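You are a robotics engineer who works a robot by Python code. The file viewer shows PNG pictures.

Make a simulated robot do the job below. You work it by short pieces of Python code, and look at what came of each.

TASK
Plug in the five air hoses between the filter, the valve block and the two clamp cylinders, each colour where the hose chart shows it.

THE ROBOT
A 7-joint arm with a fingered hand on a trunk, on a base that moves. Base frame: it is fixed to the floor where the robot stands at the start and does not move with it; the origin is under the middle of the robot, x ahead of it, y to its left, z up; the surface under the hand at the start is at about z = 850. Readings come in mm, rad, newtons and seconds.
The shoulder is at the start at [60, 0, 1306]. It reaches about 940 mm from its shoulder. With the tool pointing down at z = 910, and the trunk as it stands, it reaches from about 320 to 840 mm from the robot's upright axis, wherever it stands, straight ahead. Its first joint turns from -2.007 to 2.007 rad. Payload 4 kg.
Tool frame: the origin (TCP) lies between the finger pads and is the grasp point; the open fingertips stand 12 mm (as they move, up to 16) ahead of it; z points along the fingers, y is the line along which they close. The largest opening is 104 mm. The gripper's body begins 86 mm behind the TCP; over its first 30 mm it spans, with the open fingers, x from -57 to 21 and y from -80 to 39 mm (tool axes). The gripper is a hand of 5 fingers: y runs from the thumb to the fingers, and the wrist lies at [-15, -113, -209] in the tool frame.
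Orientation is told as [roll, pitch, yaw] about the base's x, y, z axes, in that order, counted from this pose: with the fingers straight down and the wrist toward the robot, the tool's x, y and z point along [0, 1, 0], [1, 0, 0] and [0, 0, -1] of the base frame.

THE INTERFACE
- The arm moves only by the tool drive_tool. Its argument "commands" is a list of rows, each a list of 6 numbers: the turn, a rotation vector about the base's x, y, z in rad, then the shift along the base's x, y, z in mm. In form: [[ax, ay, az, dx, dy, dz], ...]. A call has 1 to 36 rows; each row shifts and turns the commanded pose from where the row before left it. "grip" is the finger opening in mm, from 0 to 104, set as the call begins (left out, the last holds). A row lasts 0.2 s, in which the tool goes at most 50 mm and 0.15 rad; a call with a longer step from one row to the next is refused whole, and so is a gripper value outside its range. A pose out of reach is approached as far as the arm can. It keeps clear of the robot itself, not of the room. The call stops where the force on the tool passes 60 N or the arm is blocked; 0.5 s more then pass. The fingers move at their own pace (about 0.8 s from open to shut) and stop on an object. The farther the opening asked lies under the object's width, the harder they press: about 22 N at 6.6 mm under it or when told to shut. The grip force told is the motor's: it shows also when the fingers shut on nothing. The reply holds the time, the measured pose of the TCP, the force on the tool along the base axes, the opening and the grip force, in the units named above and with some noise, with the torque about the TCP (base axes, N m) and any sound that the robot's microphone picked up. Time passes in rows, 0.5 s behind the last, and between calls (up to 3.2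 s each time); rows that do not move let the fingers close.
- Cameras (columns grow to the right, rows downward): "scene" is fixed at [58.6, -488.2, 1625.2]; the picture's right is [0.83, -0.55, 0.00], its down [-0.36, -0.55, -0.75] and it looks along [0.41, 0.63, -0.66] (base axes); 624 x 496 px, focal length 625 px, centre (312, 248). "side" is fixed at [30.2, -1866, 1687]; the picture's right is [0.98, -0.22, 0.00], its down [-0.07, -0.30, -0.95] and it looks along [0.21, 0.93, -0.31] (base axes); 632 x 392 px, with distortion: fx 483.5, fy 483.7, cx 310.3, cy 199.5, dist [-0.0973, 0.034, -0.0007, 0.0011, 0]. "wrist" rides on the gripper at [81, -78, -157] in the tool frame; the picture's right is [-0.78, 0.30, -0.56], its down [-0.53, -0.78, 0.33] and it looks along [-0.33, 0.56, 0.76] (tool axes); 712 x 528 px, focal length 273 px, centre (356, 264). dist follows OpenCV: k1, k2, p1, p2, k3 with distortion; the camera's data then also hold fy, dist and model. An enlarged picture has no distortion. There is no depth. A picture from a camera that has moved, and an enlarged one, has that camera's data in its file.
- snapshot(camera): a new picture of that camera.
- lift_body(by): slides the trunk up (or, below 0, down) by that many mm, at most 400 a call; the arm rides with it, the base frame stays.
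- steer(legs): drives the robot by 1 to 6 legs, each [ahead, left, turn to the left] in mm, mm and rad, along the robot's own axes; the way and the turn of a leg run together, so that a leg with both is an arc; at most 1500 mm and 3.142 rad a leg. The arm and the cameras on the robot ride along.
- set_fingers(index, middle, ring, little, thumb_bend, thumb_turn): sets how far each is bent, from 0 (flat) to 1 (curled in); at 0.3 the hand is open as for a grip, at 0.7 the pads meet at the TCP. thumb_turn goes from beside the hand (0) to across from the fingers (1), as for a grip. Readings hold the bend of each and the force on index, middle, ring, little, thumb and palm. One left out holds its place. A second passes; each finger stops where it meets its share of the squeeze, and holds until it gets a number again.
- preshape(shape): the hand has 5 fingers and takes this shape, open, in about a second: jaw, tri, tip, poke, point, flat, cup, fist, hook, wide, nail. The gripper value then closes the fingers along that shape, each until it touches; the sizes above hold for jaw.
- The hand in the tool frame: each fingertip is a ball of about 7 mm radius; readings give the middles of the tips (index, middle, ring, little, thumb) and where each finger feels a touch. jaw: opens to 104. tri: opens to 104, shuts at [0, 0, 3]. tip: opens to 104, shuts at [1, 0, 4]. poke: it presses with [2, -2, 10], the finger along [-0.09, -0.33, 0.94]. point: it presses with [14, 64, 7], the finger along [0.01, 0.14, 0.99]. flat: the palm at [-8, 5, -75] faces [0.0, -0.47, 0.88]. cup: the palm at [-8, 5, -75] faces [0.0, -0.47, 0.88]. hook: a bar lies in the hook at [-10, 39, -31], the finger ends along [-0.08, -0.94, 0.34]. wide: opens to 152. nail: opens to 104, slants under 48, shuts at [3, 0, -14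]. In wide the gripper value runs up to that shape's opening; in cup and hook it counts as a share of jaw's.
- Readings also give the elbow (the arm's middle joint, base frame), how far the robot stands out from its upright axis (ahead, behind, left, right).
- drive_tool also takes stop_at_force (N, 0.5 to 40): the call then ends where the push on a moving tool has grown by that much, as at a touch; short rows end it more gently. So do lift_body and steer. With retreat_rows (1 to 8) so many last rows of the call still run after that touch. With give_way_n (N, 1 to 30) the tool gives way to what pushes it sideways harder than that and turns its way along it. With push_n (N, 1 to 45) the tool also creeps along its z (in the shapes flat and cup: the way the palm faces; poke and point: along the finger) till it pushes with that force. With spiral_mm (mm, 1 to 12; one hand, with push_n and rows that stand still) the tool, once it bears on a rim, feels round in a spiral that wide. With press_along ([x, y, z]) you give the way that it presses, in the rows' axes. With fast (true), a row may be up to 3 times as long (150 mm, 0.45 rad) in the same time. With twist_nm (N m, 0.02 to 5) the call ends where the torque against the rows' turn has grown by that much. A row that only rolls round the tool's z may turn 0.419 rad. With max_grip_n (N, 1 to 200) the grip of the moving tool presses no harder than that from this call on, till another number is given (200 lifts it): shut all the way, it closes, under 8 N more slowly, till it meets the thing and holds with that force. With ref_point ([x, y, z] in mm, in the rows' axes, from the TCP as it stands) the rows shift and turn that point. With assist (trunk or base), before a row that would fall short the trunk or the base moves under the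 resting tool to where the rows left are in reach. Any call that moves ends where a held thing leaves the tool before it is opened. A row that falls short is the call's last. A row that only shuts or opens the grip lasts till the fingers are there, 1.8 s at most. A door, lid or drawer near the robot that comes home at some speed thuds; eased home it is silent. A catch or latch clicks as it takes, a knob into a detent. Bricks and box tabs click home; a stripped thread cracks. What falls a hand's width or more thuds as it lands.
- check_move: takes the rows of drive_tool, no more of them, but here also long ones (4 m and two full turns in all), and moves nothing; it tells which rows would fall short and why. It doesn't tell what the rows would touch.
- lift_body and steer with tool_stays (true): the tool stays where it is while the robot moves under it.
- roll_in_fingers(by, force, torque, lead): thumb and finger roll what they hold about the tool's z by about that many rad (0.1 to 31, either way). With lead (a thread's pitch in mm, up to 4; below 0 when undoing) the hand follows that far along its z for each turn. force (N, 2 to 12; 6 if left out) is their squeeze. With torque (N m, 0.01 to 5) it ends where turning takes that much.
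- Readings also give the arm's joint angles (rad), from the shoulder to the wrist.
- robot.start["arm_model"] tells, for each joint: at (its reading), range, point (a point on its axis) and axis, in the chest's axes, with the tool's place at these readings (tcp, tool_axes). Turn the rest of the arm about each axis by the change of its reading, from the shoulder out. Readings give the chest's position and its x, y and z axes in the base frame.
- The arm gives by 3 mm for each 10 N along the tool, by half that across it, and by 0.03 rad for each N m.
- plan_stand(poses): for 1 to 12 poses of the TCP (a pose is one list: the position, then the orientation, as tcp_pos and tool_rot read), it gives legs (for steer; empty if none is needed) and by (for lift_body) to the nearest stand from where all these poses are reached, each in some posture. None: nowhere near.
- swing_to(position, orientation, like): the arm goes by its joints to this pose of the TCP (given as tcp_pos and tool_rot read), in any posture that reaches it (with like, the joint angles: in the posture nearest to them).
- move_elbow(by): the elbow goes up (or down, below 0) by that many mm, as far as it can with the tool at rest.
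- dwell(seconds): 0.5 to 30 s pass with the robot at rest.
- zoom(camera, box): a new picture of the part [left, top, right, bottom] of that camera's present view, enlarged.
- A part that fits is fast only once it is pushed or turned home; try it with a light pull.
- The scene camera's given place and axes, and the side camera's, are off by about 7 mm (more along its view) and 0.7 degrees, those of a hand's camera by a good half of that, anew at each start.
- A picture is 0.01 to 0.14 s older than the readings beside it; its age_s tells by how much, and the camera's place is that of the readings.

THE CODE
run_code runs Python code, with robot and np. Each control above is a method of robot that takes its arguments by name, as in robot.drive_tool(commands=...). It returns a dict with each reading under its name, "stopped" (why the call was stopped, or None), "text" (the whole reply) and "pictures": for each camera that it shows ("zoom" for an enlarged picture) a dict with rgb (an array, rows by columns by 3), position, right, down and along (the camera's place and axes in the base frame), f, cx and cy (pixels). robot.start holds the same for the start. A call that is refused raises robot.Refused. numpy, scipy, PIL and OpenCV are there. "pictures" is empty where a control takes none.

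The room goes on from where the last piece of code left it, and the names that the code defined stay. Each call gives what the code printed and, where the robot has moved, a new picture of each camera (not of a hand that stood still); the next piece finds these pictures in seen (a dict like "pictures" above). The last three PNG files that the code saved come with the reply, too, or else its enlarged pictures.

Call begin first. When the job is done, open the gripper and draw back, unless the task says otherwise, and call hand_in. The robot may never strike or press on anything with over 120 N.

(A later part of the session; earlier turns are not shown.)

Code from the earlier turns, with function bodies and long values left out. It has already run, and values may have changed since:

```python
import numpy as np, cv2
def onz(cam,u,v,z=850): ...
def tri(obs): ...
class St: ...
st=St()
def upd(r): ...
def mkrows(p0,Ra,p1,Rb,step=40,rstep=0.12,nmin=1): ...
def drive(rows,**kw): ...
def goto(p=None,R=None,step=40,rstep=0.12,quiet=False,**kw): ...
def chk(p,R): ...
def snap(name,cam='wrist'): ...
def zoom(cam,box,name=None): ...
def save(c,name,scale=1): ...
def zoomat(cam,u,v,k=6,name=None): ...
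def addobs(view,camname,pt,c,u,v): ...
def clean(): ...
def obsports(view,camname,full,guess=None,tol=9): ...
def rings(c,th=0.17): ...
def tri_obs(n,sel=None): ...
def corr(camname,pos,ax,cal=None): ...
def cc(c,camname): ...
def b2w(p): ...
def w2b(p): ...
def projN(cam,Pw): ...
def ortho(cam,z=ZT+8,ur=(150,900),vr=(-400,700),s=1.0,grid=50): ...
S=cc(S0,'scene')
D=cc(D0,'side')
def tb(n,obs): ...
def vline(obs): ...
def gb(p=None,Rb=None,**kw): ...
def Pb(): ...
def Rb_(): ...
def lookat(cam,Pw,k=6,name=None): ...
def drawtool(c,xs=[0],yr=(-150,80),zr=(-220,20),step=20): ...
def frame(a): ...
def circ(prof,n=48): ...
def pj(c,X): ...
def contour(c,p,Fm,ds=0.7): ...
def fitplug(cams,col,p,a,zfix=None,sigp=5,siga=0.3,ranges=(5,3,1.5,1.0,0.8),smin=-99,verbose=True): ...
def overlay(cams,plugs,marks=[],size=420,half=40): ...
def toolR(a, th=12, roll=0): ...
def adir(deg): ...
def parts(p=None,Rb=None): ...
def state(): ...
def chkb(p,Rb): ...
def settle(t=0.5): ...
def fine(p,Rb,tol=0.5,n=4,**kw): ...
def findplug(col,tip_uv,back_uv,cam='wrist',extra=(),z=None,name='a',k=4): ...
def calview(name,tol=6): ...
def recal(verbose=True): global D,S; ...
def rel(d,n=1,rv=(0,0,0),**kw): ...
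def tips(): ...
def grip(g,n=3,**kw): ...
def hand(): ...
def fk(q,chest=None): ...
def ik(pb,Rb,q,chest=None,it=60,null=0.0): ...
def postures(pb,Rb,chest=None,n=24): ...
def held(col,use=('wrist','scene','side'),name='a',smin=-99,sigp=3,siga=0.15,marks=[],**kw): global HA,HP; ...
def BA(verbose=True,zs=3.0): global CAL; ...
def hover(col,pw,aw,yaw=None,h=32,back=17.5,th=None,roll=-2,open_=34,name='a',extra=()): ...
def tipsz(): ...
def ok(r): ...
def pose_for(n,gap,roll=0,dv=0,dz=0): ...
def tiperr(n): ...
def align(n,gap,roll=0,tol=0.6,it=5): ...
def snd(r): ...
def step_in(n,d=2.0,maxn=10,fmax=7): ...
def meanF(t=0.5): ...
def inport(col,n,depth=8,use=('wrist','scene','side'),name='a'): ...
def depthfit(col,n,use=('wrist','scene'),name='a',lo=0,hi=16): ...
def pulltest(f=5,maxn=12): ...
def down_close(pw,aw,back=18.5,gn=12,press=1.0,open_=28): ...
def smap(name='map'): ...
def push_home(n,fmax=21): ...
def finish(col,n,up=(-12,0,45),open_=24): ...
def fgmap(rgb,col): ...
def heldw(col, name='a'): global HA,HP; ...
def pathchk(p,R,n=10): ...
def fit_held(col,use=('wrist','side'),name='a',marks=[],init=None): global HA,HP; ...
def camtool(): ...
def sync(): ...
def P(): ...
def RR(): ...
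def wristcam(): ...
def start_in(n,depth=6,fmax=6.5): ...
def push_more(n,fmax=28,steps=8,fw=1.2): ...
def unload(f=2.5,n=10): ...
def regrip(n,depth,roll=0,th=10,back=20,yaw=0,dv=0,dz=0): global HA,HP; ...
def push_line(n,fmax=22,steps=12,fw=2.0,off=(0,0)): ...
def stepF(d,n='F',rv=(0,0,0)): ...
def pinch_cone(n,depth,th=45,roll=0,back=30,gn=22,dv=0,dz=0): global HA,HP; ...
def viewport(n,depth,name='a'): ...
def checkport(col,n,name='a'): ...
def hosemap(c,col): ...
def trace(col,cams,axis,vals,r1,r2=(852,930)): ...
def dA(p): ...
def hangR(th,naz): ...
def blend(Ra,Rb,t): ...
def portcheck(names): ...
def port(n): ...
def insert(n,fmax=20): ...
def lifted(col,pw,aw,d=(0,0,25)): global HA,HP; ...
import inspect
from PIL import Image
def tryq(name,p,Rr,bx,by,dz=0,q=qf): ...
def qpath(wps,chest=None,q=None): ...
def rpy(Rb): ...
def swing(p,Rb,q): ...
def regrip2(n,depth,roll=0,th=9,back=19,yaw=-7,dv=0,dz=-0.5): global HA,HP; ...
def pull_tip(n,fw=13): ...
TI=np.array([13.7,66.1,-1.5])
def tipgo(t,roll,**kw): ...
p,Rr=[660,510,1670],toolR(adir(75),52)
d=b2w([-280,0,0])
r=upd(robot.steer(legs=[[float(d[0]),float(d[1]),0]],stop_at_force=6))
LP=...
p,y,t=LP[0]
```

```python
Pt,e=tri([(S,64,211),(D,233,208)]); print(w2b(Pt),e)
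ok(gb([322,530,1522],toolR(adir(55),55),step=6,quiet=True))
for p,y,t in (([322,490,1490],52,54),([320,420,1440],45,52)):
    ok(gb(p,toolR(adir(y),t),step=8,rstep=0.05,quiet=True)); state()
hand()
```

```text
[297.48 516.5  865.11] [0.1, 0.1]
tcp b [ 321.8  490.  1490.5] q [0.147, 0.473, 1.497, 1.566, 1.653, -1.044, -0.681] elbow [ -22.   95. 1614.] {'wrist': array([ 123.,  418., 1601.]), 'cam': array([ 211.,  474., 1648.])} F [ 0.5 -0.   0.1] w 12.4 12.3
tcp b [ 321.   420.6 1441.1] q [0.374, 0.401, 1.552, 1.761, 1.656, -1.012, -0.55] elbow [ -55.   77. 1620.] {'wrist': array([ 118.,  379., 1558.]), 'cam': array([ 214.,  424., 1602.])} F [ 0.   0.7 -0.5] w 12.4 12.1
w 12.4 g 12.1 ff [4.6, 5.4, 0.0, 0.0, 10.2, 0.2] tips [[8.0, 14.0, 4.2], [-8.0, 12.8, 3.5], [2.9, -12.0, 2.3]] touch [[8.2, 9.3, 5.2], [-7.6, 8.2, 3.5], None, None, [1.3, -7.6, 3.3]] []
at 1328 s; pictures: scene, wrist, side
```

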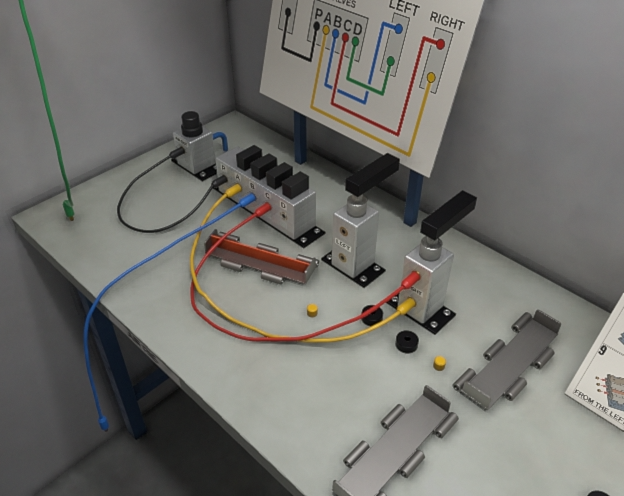

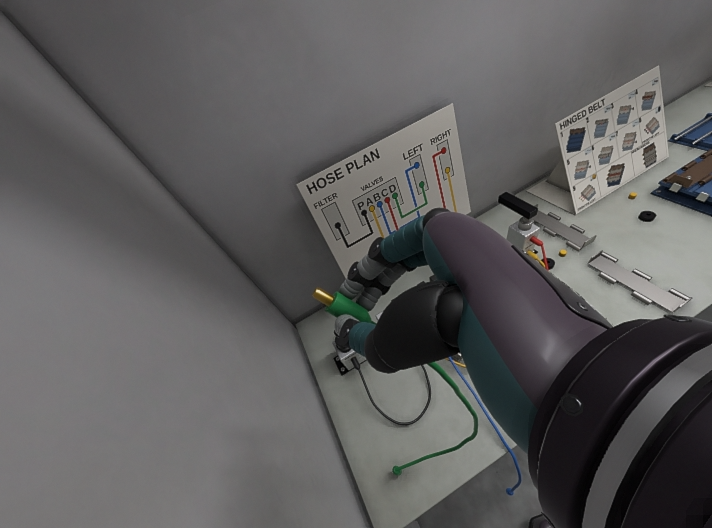

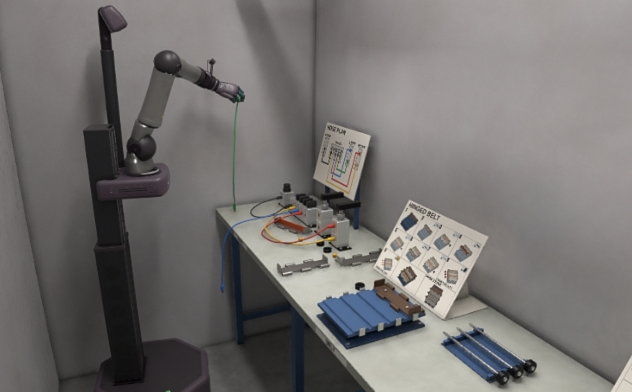

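```python
for p,y,t in (([322,300,1385],38,50),([325,190,1290],28,46)):
    t_=chkb(p,toolR(adir(y),t))
    if not t_.startswith('every'): print(t_); break
    ok(gb(p,toolR(adir(y),t),step=8,rstep=0.05,quiet=True)); state()
hand()
```

```text
tcp b [ 321.   299.9 1383.9] q [0.838, 0.422, 1.751, 2.009, 1.566, -0.909, -0.461] elbow [ -98.   28. 1619.] {'wrist': array([ 117.,  284., 1506.]), 'cam': array([ 219.,  319., 1547.])} F [-0.5 -0.6 -0.3] w 12.4 11.6
tcp b [ 327.3  190.2 1292.6] q [0.845, 0.487, 1.484, 2.152, 1.342, -0.888, -0.264] elbow [ -89.   11. 1608.] {'wrist': array([ 132.,  214., 1427.]), 'cam': array([ 241.,  233., 1460.])} F [ 0.3 -0.1 -0.2] w 12.4 11.8
w 12.4 g 11.8 ff [4.7, 5.2, 0.0, 0.0, 10.1, 0.0] tips [[8.0, 14.0, 4.2], [-8.0, 12.8, 3.5], [2.9, -12.0, 2.3]] touch [[7.9, 8.6, 6.1], [-8.0, 8.2, 4.3], None, None, [1.0, -7.4, 2.9]] []
at 1341 s; pictures: scene, wrist, side
```

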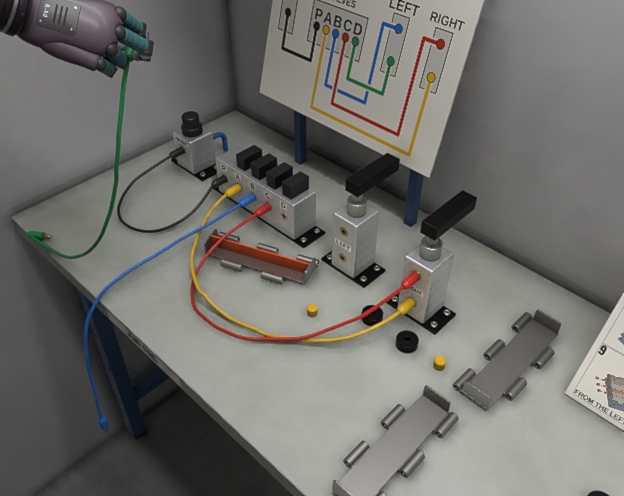

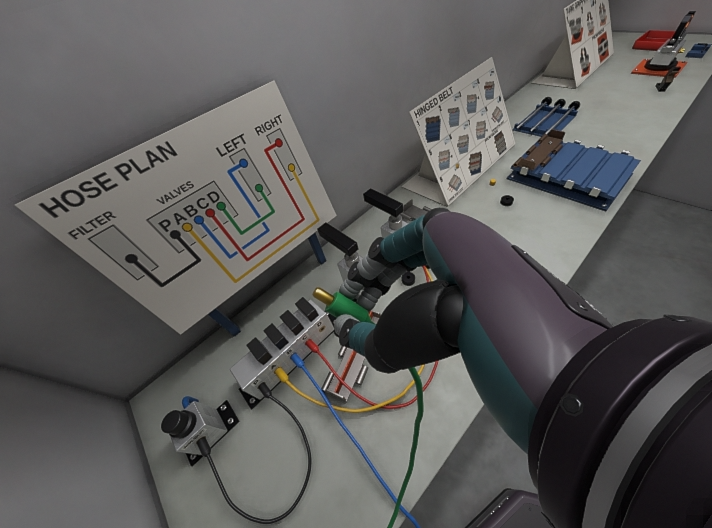

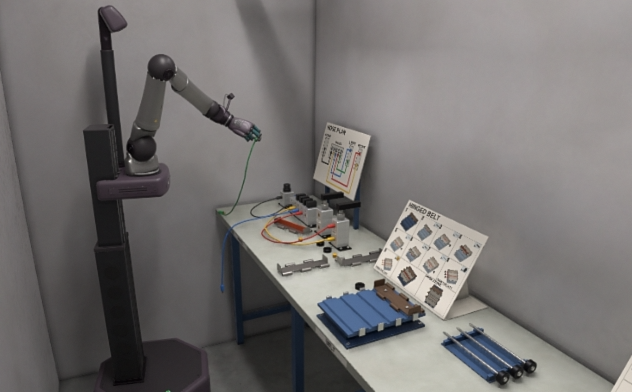

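```python
c=lookat('scene',b2w([250,490,858]),6); Image.fromarray(c['rgb']).save('a.png')
c2=lookat('side',b2w([250,490,858]),6); Image.fromarray(c2['rgb']).save('b.png')
print(w2b(onz(S,48,238,858)),w2b(onz(S,28,233,858)))
```

```text
[238.72 474.19 858.  ] [219.57 514.42 858.  ]
at 1345 s; pictures: a.png, b.png
```

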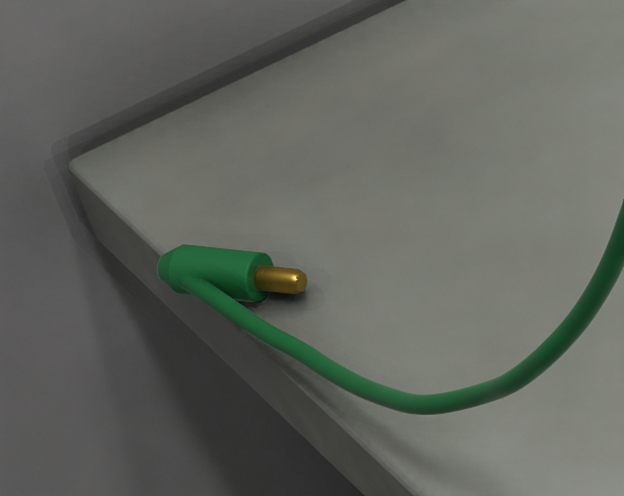

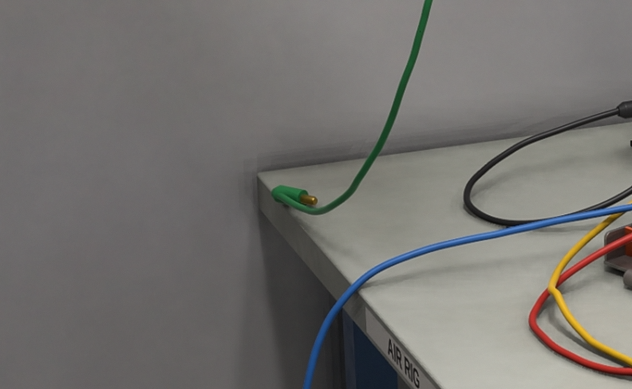

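```python
for p,y,t in (([430,230,1310],25,46),([530,250,1320],20,46)):
    t_=chkb(p,toolR(adir(y),t))
    if not t_.startswith('every'): print(t_); break
    ok(gb(p,toolR(adir(y),t),step=8,rstep=0.05,quiet=True)); state()
hand()
c=lookat('scene',b2w([290,450,858]),4); Image.fromarray(c['rgb']).save('a.png')
```

```text
tcp b [ 430.4  232.2 1307.2] q [0.403, 0.684, 1.225, 1.768, 1.367, -1.056, -0.401] elbow [  13.   25. 1570.] {'wrist': array([ 238.,  266., 1442.]), 'cam': array([ 347.,  279., 1475.])} F [ 0.7 -1.1 -0.1] w 13.5 11.9
tcp b [ 527.7  246.3 1318.4] q [0.129, 0.876, 1.1, 1.347, 1.347, -1.164, -0.548] elbow [  82.   63. 1523.] {'wrist': array([ 337.,  298., 1452.]), 'cam': array([ 447.,  300., 1485.])} F [-0.2  0.  -0.8] w 13.5 11.7
w 13.5 g 11.7 ff [4.5, 4.8, 0.0, 0.0, 10.0, 0.1] tips [[8.2, 12.7, 4.2], [-7.6, 12.0, 4.1], [2.9, -12.0, 2.3]] touch [[8.5, 8.8, 5.2], [-8.2, 7.7, 5.3], None, None, [2.0, -7.1, 2.2]] []
at 1356 s; pictures: scene, wrist, side, a.png
```

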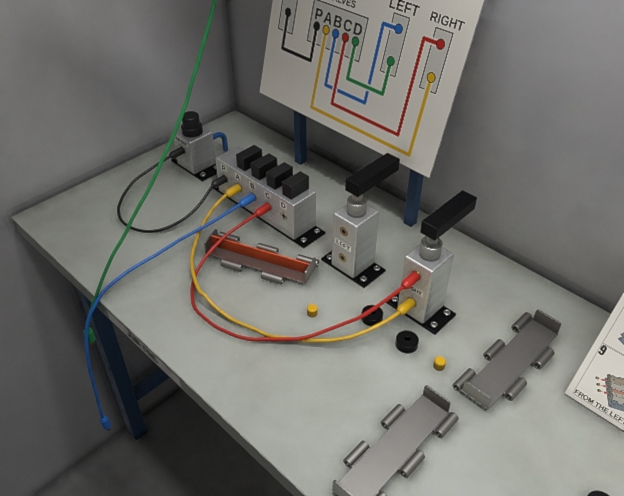

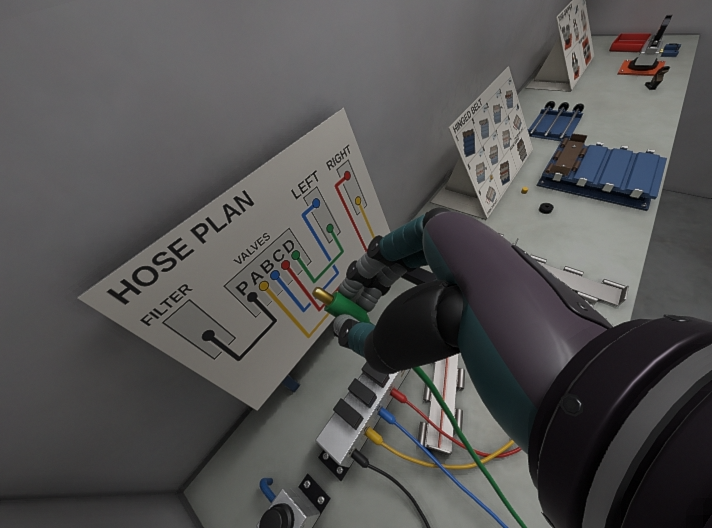

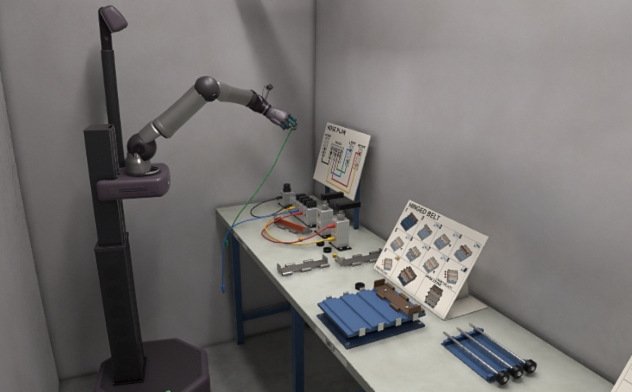

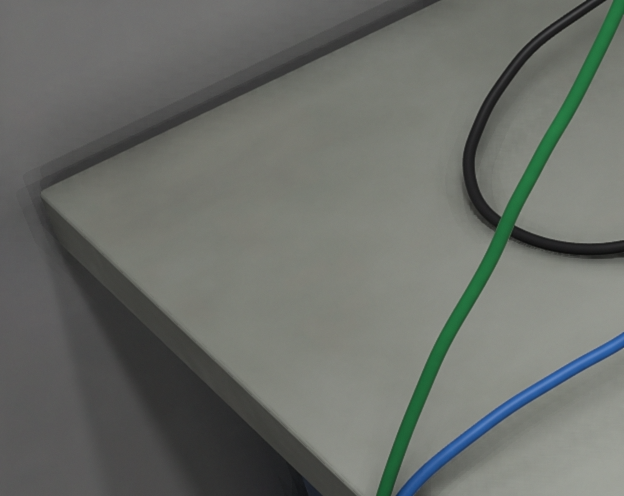

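```python
d=b2w([-70,0,0]); r=upd(robot.steer(legs=[[float(d[0]),float(d[1]),0]])); print(r['stopped'],r['robot x, y, heading'])
WP=[([230,390,1400],50,52),([215,390,1590],55,55),([215,90,1590],55,55),([205,70,1400],50,52),([230,60,1200],35,45),([380,40,1060],10,30)]
qpath([(p,toolR(adir(y),t)) for p,y,t in WP])
for p,y,t in WP[:2]:
    t_=chkb(p,toolR(adir(y),t))
    if not t_.startswith('every'): print(t_); break
    ok(gb(p,toolR(adir(y),t),step=10,rstep=0.05,quiet=True,stop_at_force=3)); state()
hand()
```

```text
None [-328.5, 100.6, 0.003]
[230, 390, 1400] e 0.000 [ 0.66  0.38  1.7   1.96  1.59 -0.81 -0.49] elbow [-157.   55. 1626.] {'wrist': array([  32.,  329., 1517.]), 'cam': array([ 123.,  384., 1560.])}
[215, 390, 1590] e 0.000 [ 0.73  0.54  2.11  1.56  1.8  -1.15 -1.01] elbow [-132.    8. 1600.] {'wrist': array([  19.,  308., 1698.]), 'cam': array([ 104.,  367., 1746.])}
[215, 90, 1590] e 0.000 [ 1.33  0.98  2.33  1.57  2.01 -1.13 -1.69] elbow [-229. -136. 1496.] {'wrist': array([  19.,    8., 1698.]), 'cam': array([ 104.,   67., 1746.])}
[205, 70, 1400] e 0.000 [ 1.46  1.24  2.14  2.07  1.63 -0.94 -1.43] elbow [-272. -176. 1413.] {'wrist': array([   7.,    9., 1517.]), 'cam': array([  98.,   64., 1560.])}
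[230, 60, 1200] e 0.000 [ 1.27  1.2   1.54  2.28  0.83 -0.93 -0.66] elbow [-210. -171. 1428.] {'wrist': array([  35.,   62., 1337.]), 'cam': array([ 141.,   93., 1368.])}
[380, 40, 1060] e 0.000 [ 0.46  1.19  0.94  1.59  1.08 -1.11 -0.41] elbow [  16.  -47. 1429.] {'wrist': array([ 245.,  131., 1233.]), 'cam': array([ 358.,  115., 1236.])}
STOP: stopped in row 4: the held thing left the tool; the commanded pose is now the measured one
tcp b [ 433.2  261.9 1327.2] q [0.169, 0.824, 1.134, 1.438, 1.365, -1.134, -0.536] elbow [  -7.   59. 1537.] {'wrist': array([ 240.,  302., 1460.]), 'cam': array([ 349.,  311., 1494.])} F [ 0.2  0.2 -0.3] w 0.8 0.1
Traceback (most recent call last):
  File "code154", line 7, in <module>
    ok(gb(p,toolR(adir(y),t),step=10,rstep=0.05,quiet=True,stop_at_force=3)); state()
    ~~^^^^^^^^^^^^^^^^^^^^^^^^^^^^^^^^^^^^^^^^^^^^^^^^^^^^^^^^^^^^^^^^^^^^^^
  File "code30", line 3, in ok
    if r['stopped']: print('STOP:',r['stopped']); state(); raise RuntimeError('stopped')
                                                           ^^^^^^^^^^^^^^^^^^^^^^^^^^^^^
RuntimeError: stopped
at 1364 s; pictures: scene, wrist, side
```

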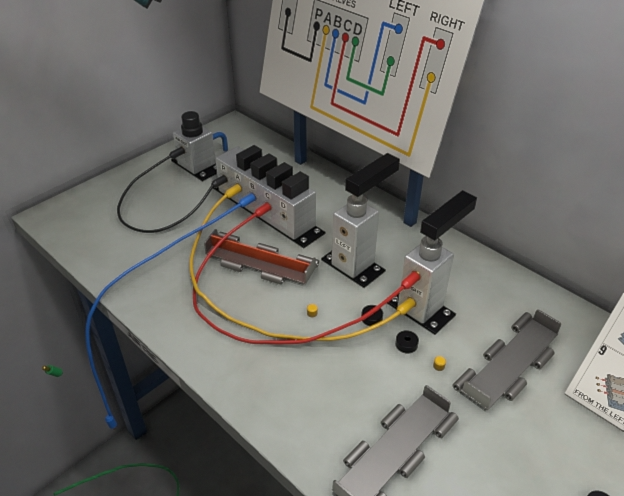

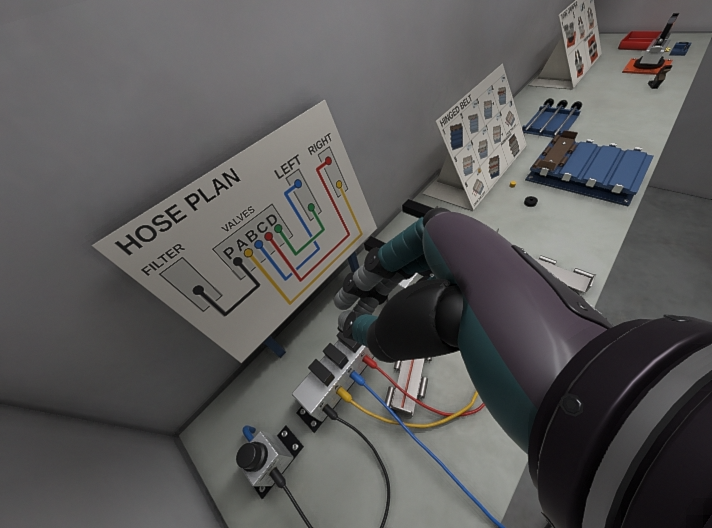

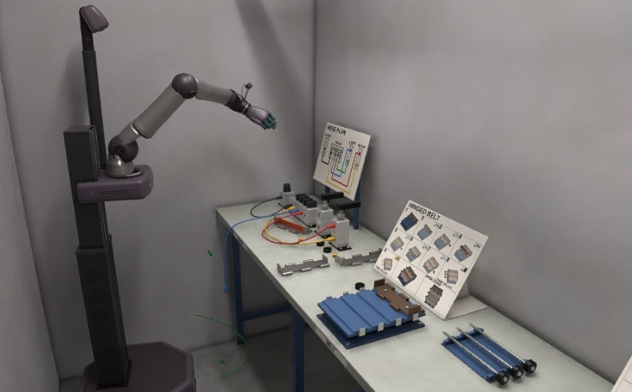

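```python
print(st.r['text'][:600])
r=upd(robot.dwell(seconds=3)); print(snd(r)); print(r['text'][:300])
a=robot.zoom(camera='side',box=[140,230,380,392]); Image.fromarray(a['pictures']['zoom']['rgb']).save('a.png')
a=robot.zoom(camera='scene',box=[0,300,260,496]); Image.fromarray(a['pictures']['zoom']['rgb']).save('b.png')
```

```text
t: 1363.8
tcp_pos: [368.6, 347.2, 1327.3]
tool_rot: [0.812, 0.0, -0.955]
force: [0.2, 0.2, -0.3]
ft_torque: [-0.01, -0.04, -0.04]
width: 0.8
grip_force: 0.1
shape: tri
bend: [0.68, 0.7, 0.95, 0.96, 0.69, 1.0]
finger forces: [0.0, 0.1, 0.1, 0.1, 0.0, 0.0]
fingertips: [[9.7, 9.0, 4.1], [-8.3, 6.5, 4.0], [-25.2, -6.5, -54.5], [-36.4, -7.7, -62.4], [-0.5, -9.5, 2.3]]
joint angles: [0.169, 0.824, 1.134, 1.438, 1.365, -1.134, -0.536]
elbow: [-18.7, 56.2, 1536.7]
joints allow a turn about the tool's z of: [4.712, -4.712]
trunk travel left (down, up): [-880.0, 110.0]
robot x, y, heading: [-328.6, 100.
{'heard': 'thud, thud'}
t: 1370.0
tcp_pos: [368.2, 347.2, 1327.6]
tool_rot: [0.814, 0.001, -0.955]
force: [-0.5, 0.4, -0.2]
mean force: [-0.06, -0.13, -0.01]
ft_torque: [-0.02, -0.02, 0.0]
width: 0.0
grip_force: 16.8
shape: tri
bend: [0.71, 0.72, 1.0, 1.0, 0.72, 1.0]
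finger forces: [0.1, 0.0, 0.0, 0.1, 0.0, 0.1]
fingertips
at 1370 s; pictures: scene, wrist, side, a.png, b.png
```

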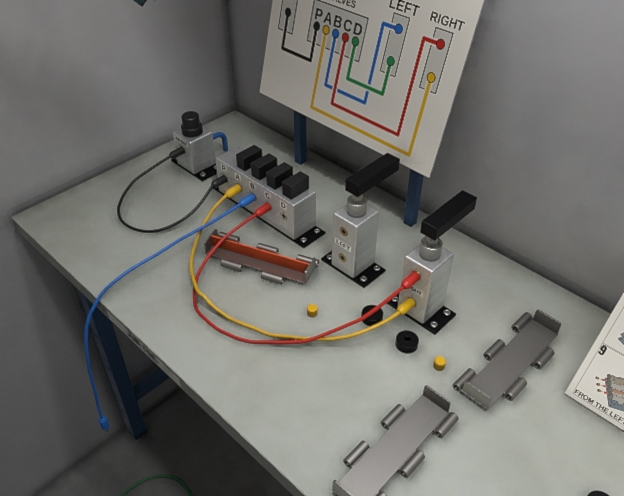

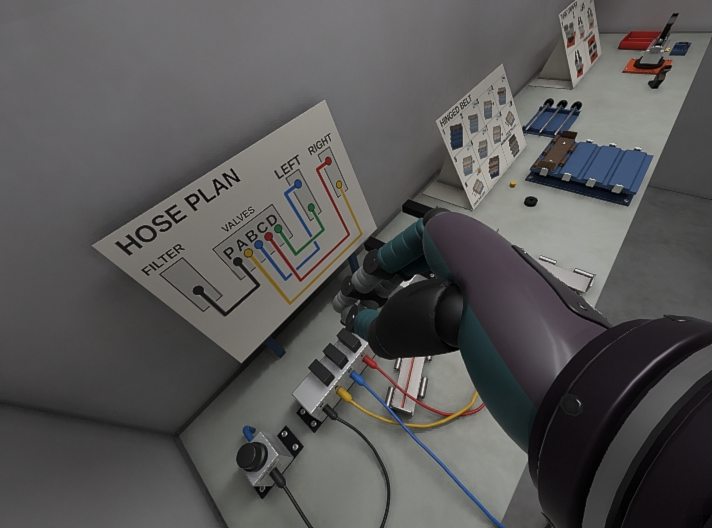

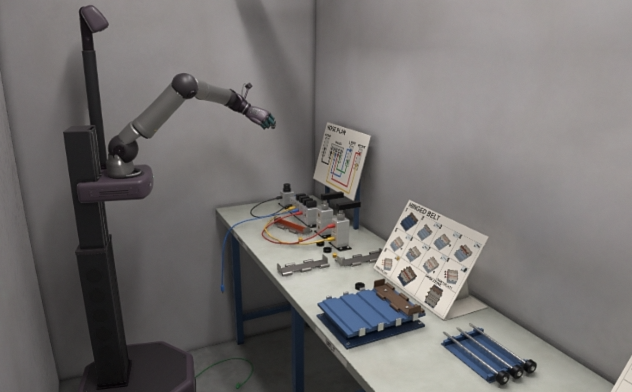

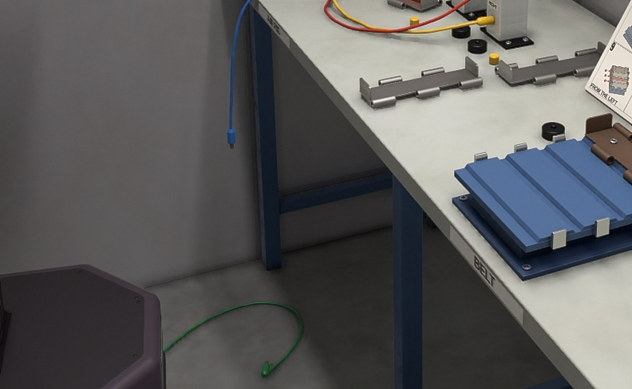

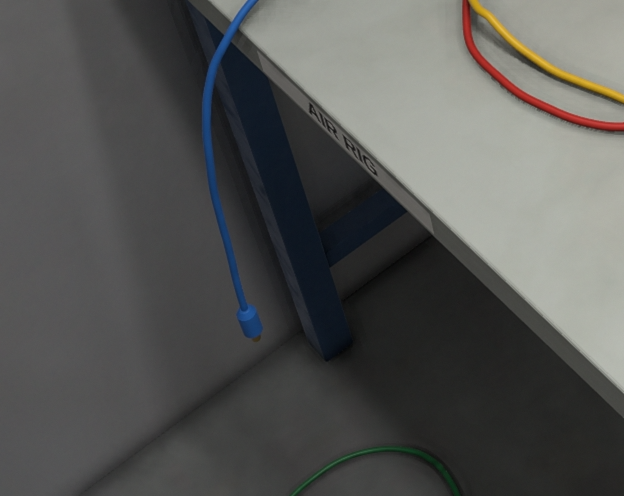

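```python
grip(40,4)
p,Rr=[110,330,1050],toolR(adir(100),5,15); pathchk(p,Rr)
ok(gb([300,300,1200],toolR(adir(60),20),step=30,quiet=True,stop_at_force=8))
ok(gb(p,Rr,step=30,quiet=True,stop_at_force=8)); settle(); state()
```

```text
max wrist [ 240.  301. 1461.] max cam [ 349.  390. 1495.] min z 1279.0 1228.0 every row is in reach
tcp b [ 113.3  330.8 1048.2] q [0.286, 0.981, 1.108, 2.145, 1.422, -0.763, -1.548] elbow [  14.   16. 1495.] {'wrist': array([  65.,  288., 1277.]), 'cam': array([  70.,  391., 1226.])} F [ 0.8 -0.1  0. ] w 38.0 0.0
at 1392 s; pictures: scene, wrist, side
```

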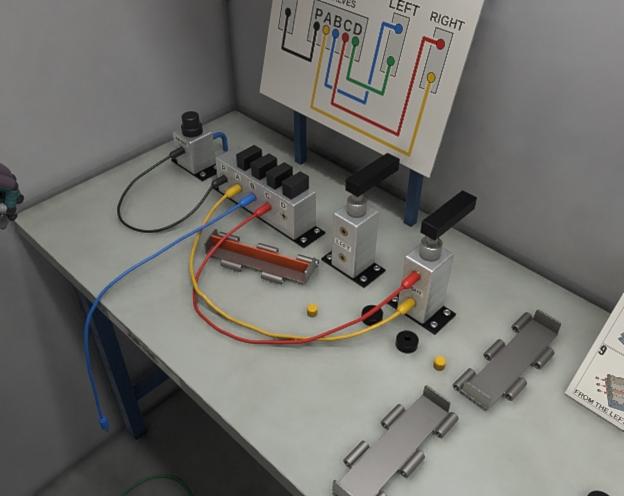

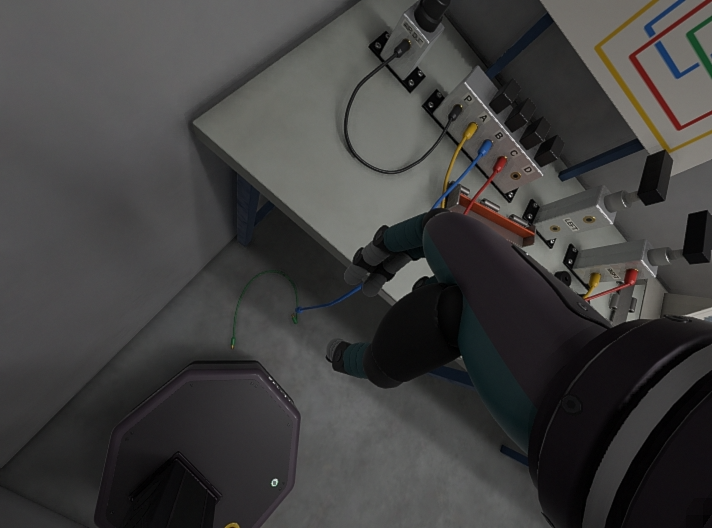

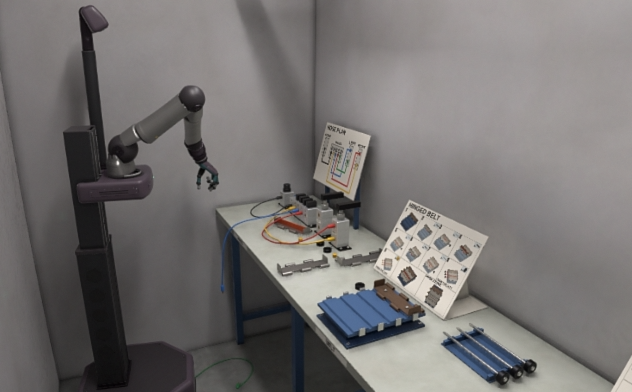

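```python
c=cc(zoomat('wrist',266,310,6),'wrist'); Image.fromarray(c['rgb']).save('a.png')
W=wristcam()
for uv in ((233,348),(234,338),(245,290),(270,272),(295,290),(296,322)):
    print(uv,w2b(onz(W,*uv,6)).round(0))
print(w2b(onz(D,237,388,8)),w2b(onz(D,240,360,3)))
for uv in ((192,362),(258,361),(300,410),(294,480),(110,432)): print('base top',w2b(onz(W,*uv,250)).round(0))
print(w2b([*st.r['robot x, y, heading'][:2],0]))
```

```text
(233, 348) [-47. 313.   6.]
(234, 338) [-16. 335.   6.]
(245, 290) [154. 427.   6.]
(270, 272) [276. 399.   6.]
(295, 290) [282. 266.   6.]
(296, 322) [177. 175.   6.]
[172.69 172.12   8.  ] [260.78 399.39   3.  ]
base top [-117.  395.  250.]
base top [-13. 240. 250.]
base top [-61.  27. 250.]
base top [-232.  -87.  250.]
base top [-352.  435.  250.]
[-300.43  167.06    0.  ]
at 1392 s; pictures: a.png
```

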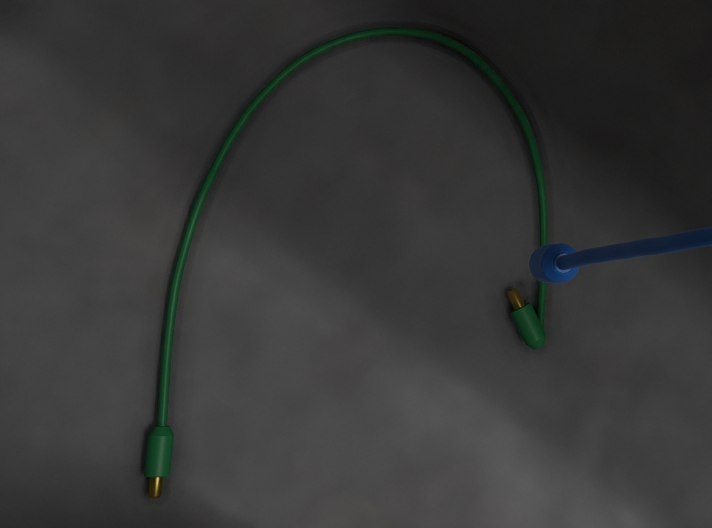

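```python
print('room corner',w2b(onz(W,0,470,0)).round(0),w2b(onz(W,60,527,0)).round(0),w2b(onz(W,235,240,0)).round(0))
pf=onz(c,522,310,8); tf=onz(c,512,289,8); rf=onz(c,538,345,8); af=(tf-rf)/np.linalg.norm(tf-rf); pf=rf+af*32
print('swivel plug',w2b(pf),w2b(af),np.linalg.norm(tf-rf))
ok(gb([100,260,1050],toolR(adir(100),5,0),step=30,quiet=True,stop_at_force=8))
d=b2w([-10,-160,0]); r=upd(robot.steer(legs=[[float(d[0]),float(d[1]),0]])); print(r['stopped'],r['robot x, y, heading']); state()
r=upd(robot.lift_body(by=-400)); print(r['stopped']); state()
```

```text
room corner [-658.  604.    0.] [-712.  367.    0.] [290. 594.   0.]
swivel plug [186.7 199.3   8. ] [0.44 0.9  0.  ] 44.77758555474218
None [-304.1, -69.7, 0.005]
tcp b [  90.    89.4 1048.8] q [0.579, 1.004, 1.101, 2.428, 0.754, -0.803, -1.182] elbow [ -45. -225. 1488.] {'wrist': array([ -16.,   37., 1255.]), 'cam': array([   1.,  142., 1212.])} F [-0.3  0.7 -0.9] w 38.0 0.0
None
tcp b [ 88.3  90.1 650.2] q [0.579, 1.004, 1.1, 2.428, 0.75, -0.801, -1.182] elbow [ -43. -225. 1084.] {'wrist': array([-18.,  37., 857.]), 'cam': array([ -1., 142., 814.])} F [ 0.3  0.8 -0.7] w 38.0 0.1
at 1403 s; pictures: scene, wrist, side
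```

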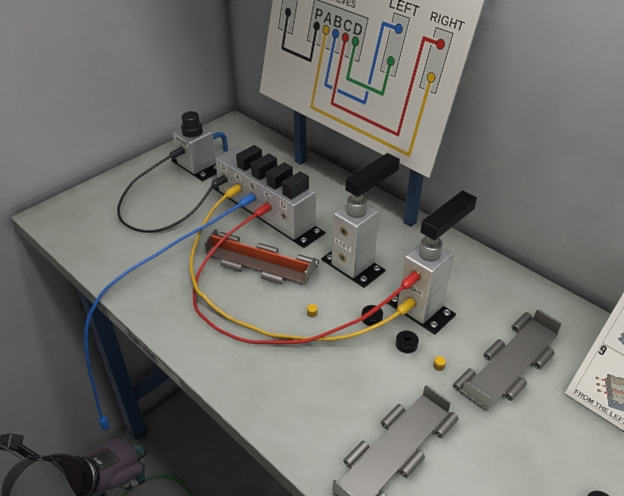

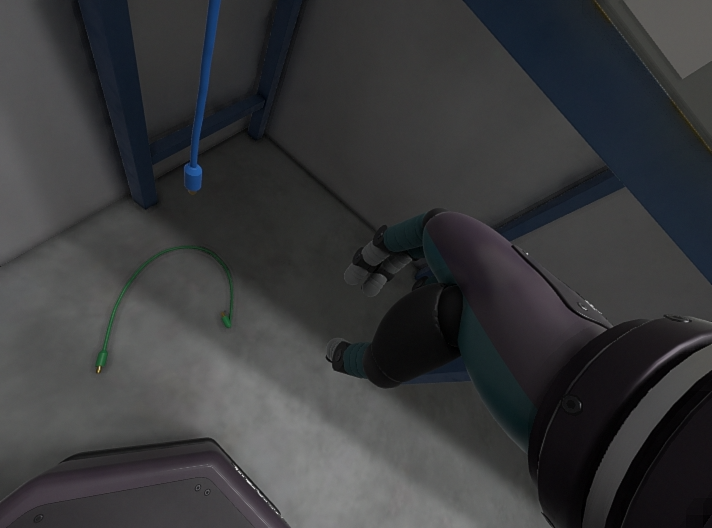

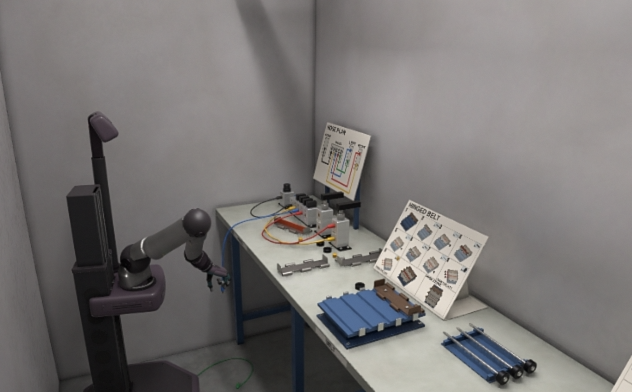

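```python
ok(gb([130,120,650],toolR(adir(100),5,0),step=20,quiet=True,stop_at_force=8))
r=upd(robot.lift_body(by=-380)); print(r['stopped'],r['trunk travel left (down, up)']); state()
p,Rr=[160,170,120],toolR(adir(100),5,0); print(chkb(p,Rr))
ok(gb(p,Rr,step=15,quiet=True,stop_at_force=6)); settle(); state()
cw=lookat('wrist',pf,4)
pf,af=fitplug([cw],'green',pf,af,zfix=8,sigp=12,ranges=(10,6,3,1.5,1.0,0.8))
save(overlay([cw],[(pf,af)],tips(),size=700,half=90),'a')
```

```text
None [-99.0, 891.0]
tcp b [131.7 121.  269.4] q [0.436, 1.023, 1.079, 2.276, 0.852, -0.784, -1.229] elbow [ -13. -194.  704.] {'wrist': array([ 26.,  68., 476.]), 'cam': array([ 43., 173., 433.])} F [-0.3  0.1  0. ] w 38.0 0.0
every row is in reach
tcp b [159.3 170.5 119.4] q [0.185, 1.484, 0.855, 1.967, 0.508, -0.909, -1.119] elbow [  67. -153.  553.] {'wrist': array([ 54., 119., 327.]), 'cam': array([ 72., 224., 283.])} F [-0.1  0.8 -0.9] w 38.0 0.1
green bench p [183.9  197.76   8.  ] axis [0.42 0.91 0.  ] n [155] med 0.09
at 1418 s; pictures: scene, wrist, side, a.png
```

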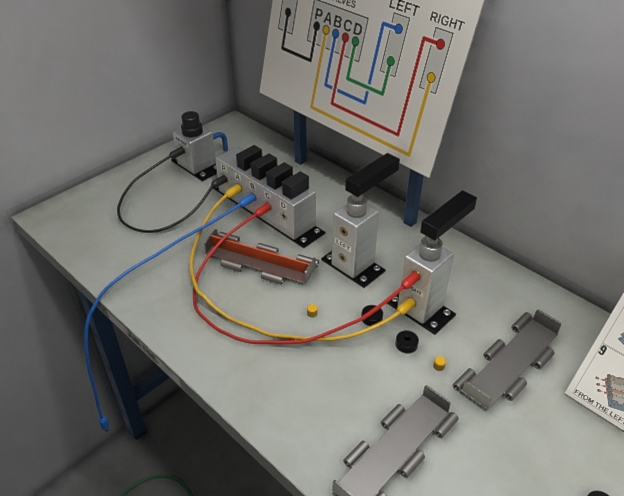

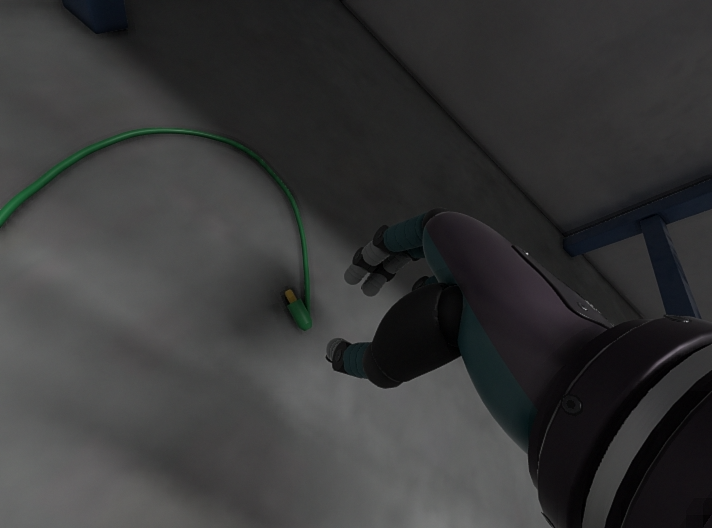

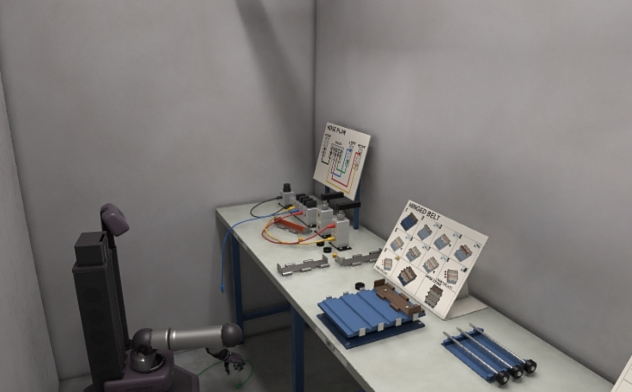

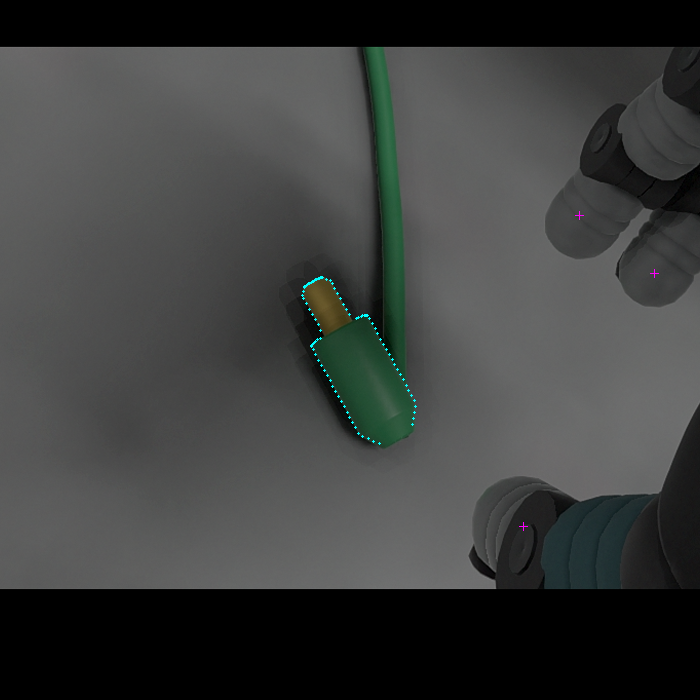

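```python
r=upd(robot.preshape(shape='point')); print(r['fingertips'][0])
def tipgo2(t,yaw,roll,**kw):
    R=toolR(adir(yaw),0,roll); return gb(np.array(t,float)-R@TI,R,quiet=True,**kw)
rear=w2b(pf)-32*w2b(af); rear[2]=0
t0=rear+45*adir(51)
R=toolR(adir(100),0,20); print(chkb(t0+[0,0,9]-R@TI,R),chkb(rear+30*adir(150)+[0,0,9]-R@TI,R))
ok(tipgo2(t0+[0,0,30],100,20,step=12,stop_at_force=5)); settle()
for i in range(2):
    e=t0+[0,0,30]-(Pb()+Rb_()@TI); print(e)
    if np.linalg.norm(e)>1: rel(e*0.8); settle()
state()
cw=lookat('wrist',pf,4); pf,af=fitplug([cw],'green',pf,af,zfix=8)
save(overlay([cw],[(pf,af)],[tips()[0],b2w(t0+[0,0,9])],size=700,half=70),'a')
```

```text
[13.8, 63.9, -1.4]
every row is in reach every row is in reach
[-1.37 -0.35 -0.81]
[-1.21 -0.33  1.55]
tcp b [140.  178.4  49.8] q [-0.016, 1.522, 0.761, 1.693, 1.07, -0.738, -1.485] elbow [ 91. -82. 542.] {'wrist': array([107., 158., 285.]), 'cam': array([105., 255., 224.])} F [-0.1 -0.5  0. ] w 0.0 0.1
green bench p [185.35 197.74   8.  ] axis [ 0.41  0.91 -0.  ] n [91] med 0.07
at 1426 s; pictures: scene, wrist, side, a.png
```

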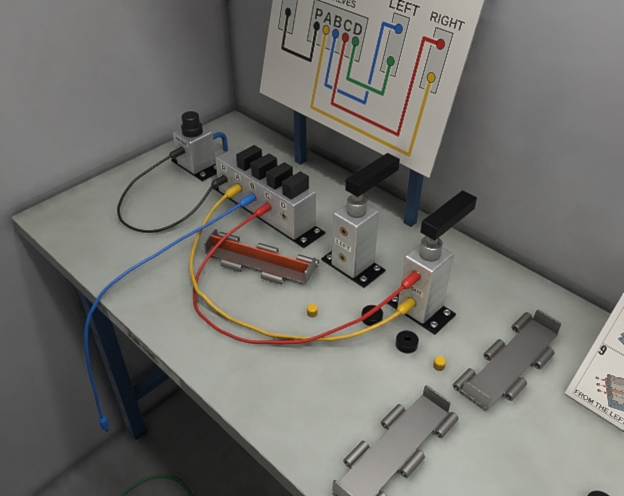

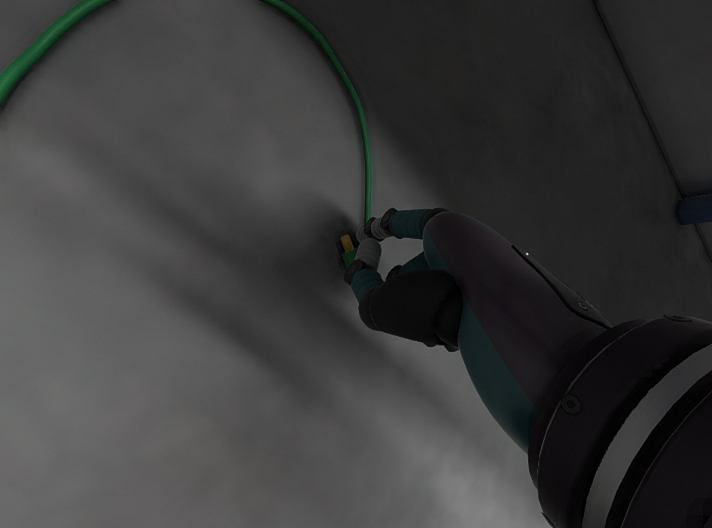

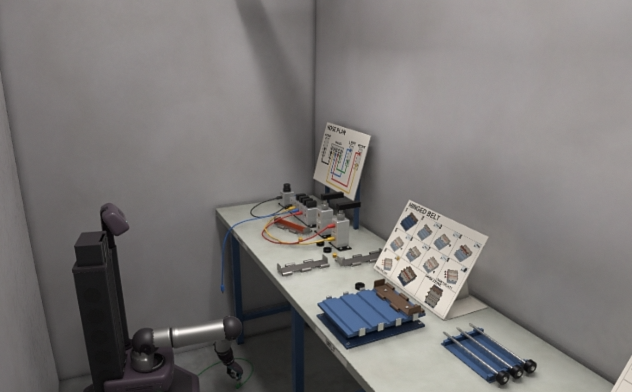

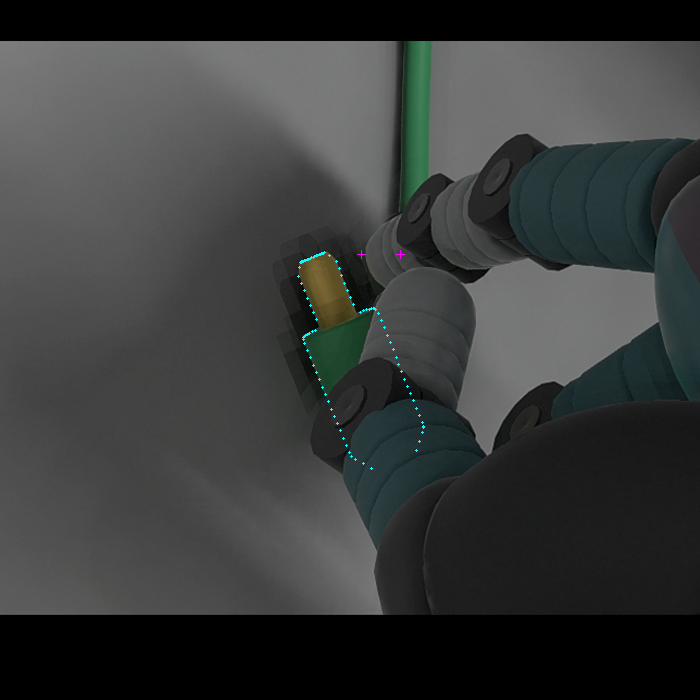

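```python
TI=np.array([13.8,64.5,-1.4]); rear=w2b(pf)-32*w2b(af); rear[2]=0
t0=rear+45*adir(50.5)
r=tipgo2(t0+[0,0,9.5],100,20,step=4,stop_at_force=3); print(r['stopped'],Pb()+Rb_()@TI,r['finger forces'],r['force'])
for ang,rad in ((62,41),(75,39),(90,38),(105,38),(120,38),(135,38),(150,38)):
    r=tipgo2(rear+rad*adir(ang)+[0,0,9.5],100,20,step=4,stop_at_force=4); print(ang,r['stopped'],(Pb()+Rb_()@TI).round(1),r['finger forces'][0])
    if r['stopped']: break
ok(rel([15,0,70],6)); settle()
cw=lookat('wrist',b2w(rear+[0,0,8]),4); Image.fromarray(cw['rgb']).save('a.png')
```

```text
None [199.32 203.31  10.95] [0.1, 0.0, 0.0, 0.0, 0.1, 0.1] [-0.6, 0.4, 0.0]
62 None [193.  204.1  10.5] 0.1
75 None [181.3 208.9   9. ] 0.0
90 None [171.8 206.8   9.6] 0.0
105 None [163.6 202.7  10.6] 0.1
120 None [151.3 202.3   8.1] 0.0
135 None [146.8 195.2  10.7] 0.0
150 None [138.  188.5   8.2] 0.1
at 1437 s; pictures: scene, wrist, side, a.png
```

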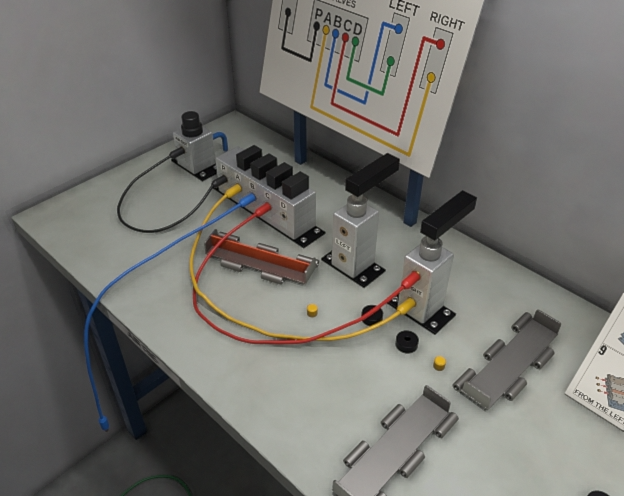

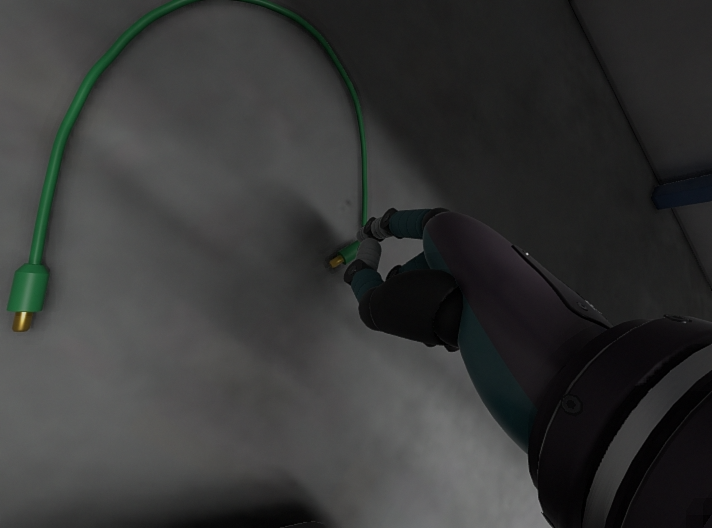

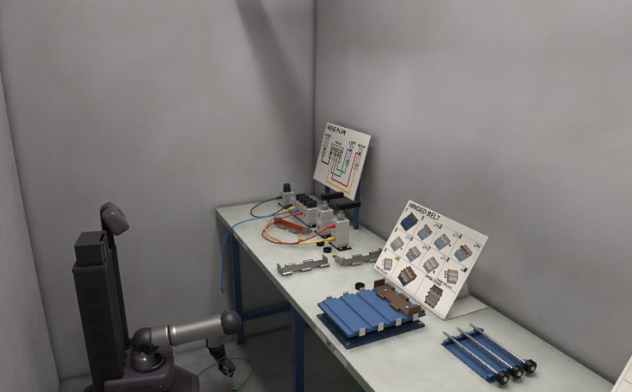

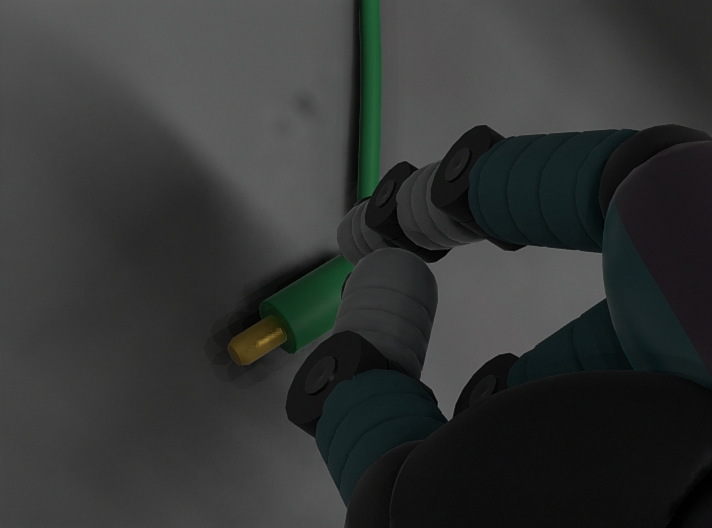

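```python
tf=onz(cw,236,355,8); ff=onz(cw,280,326,8); af=(tf-ff)/np.linalg.norm(tf-ff); pf=ff
pf,af=fitplug([cw],'green',pf,af,zfix=8); 
r=upd(robot.preshape(shape='tri')); grip(30,4)
yaw=np.degrees(np.arctan2(*w2b(af)[[1,0]])); print(yaw)
Rg=toolR(adir(yaw-6),8,-2); g=w2b(pf)-18.5*w2b(af)+[0,0,75]; qpath([(g,Rg),(g-[0,0,72],Rg)]); print(chkb(g,Rg))
ok(gb(g,Rg,step=15,rstep=0.08,quiet=True,stop_at_force=6)); state()
pf,af=hover('green',pf,af,yaw=yaw-6,back=18.5,open_=28,h=28)
```

```text
green bench p [143.3  173.69   8.  ] axis [-0.95  0.3  -0.  ] n [126] med 0.1
162.46422307443427
[160.94 168.12  83.  ] e 0.000 [ 0.21  1.47  0.67  1.64  0.24  0.12 -1.67] elbow [  65. -156.  560.] {'wrist': array([153.,  40., 284.]), 'cam': array([ 74., 115., 247.])}
[160.94 168.12  11.  ] e 0.000 [ 0.22  1.69  0.69  1.48 -0.06  0.12 -1.52] elbow [  62. -161.  484.] {'wrist': array([153.,  40., 212.]), 'cam': array([ 74., 115., 175.])}
every row is in reach
tcp b [163.8 168.   86.8] q [0.178, 1.433, 0.632, 1.655, 0.529, 0.131, -1.915] elbow [  68. -147.  570.] {'wrist': array([155.,  40., 288.]), 'cam': array([ 76., 115., 251.])} F [-0.9 -0.2 -1.1] w 26.7 0.1
green bench p [144.41 174.43   7.99] axis [-0.96  0.29  0.  ] n [148] med 0.11
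tcp b [161.9 168.   36.4] q [0.176, 1.574, 0.627, 1.548, 0.475, 0.129, -1.948] elbow [  72. -150.  523.] {'wrist': array([154.,  41., 237.]), 'cam': array([ 75., 114., 200.])} F [-0.5  0.2  0.5] w 25.3 0.1
at 1448 s; pictures: scene, wrist, side, a.png
```

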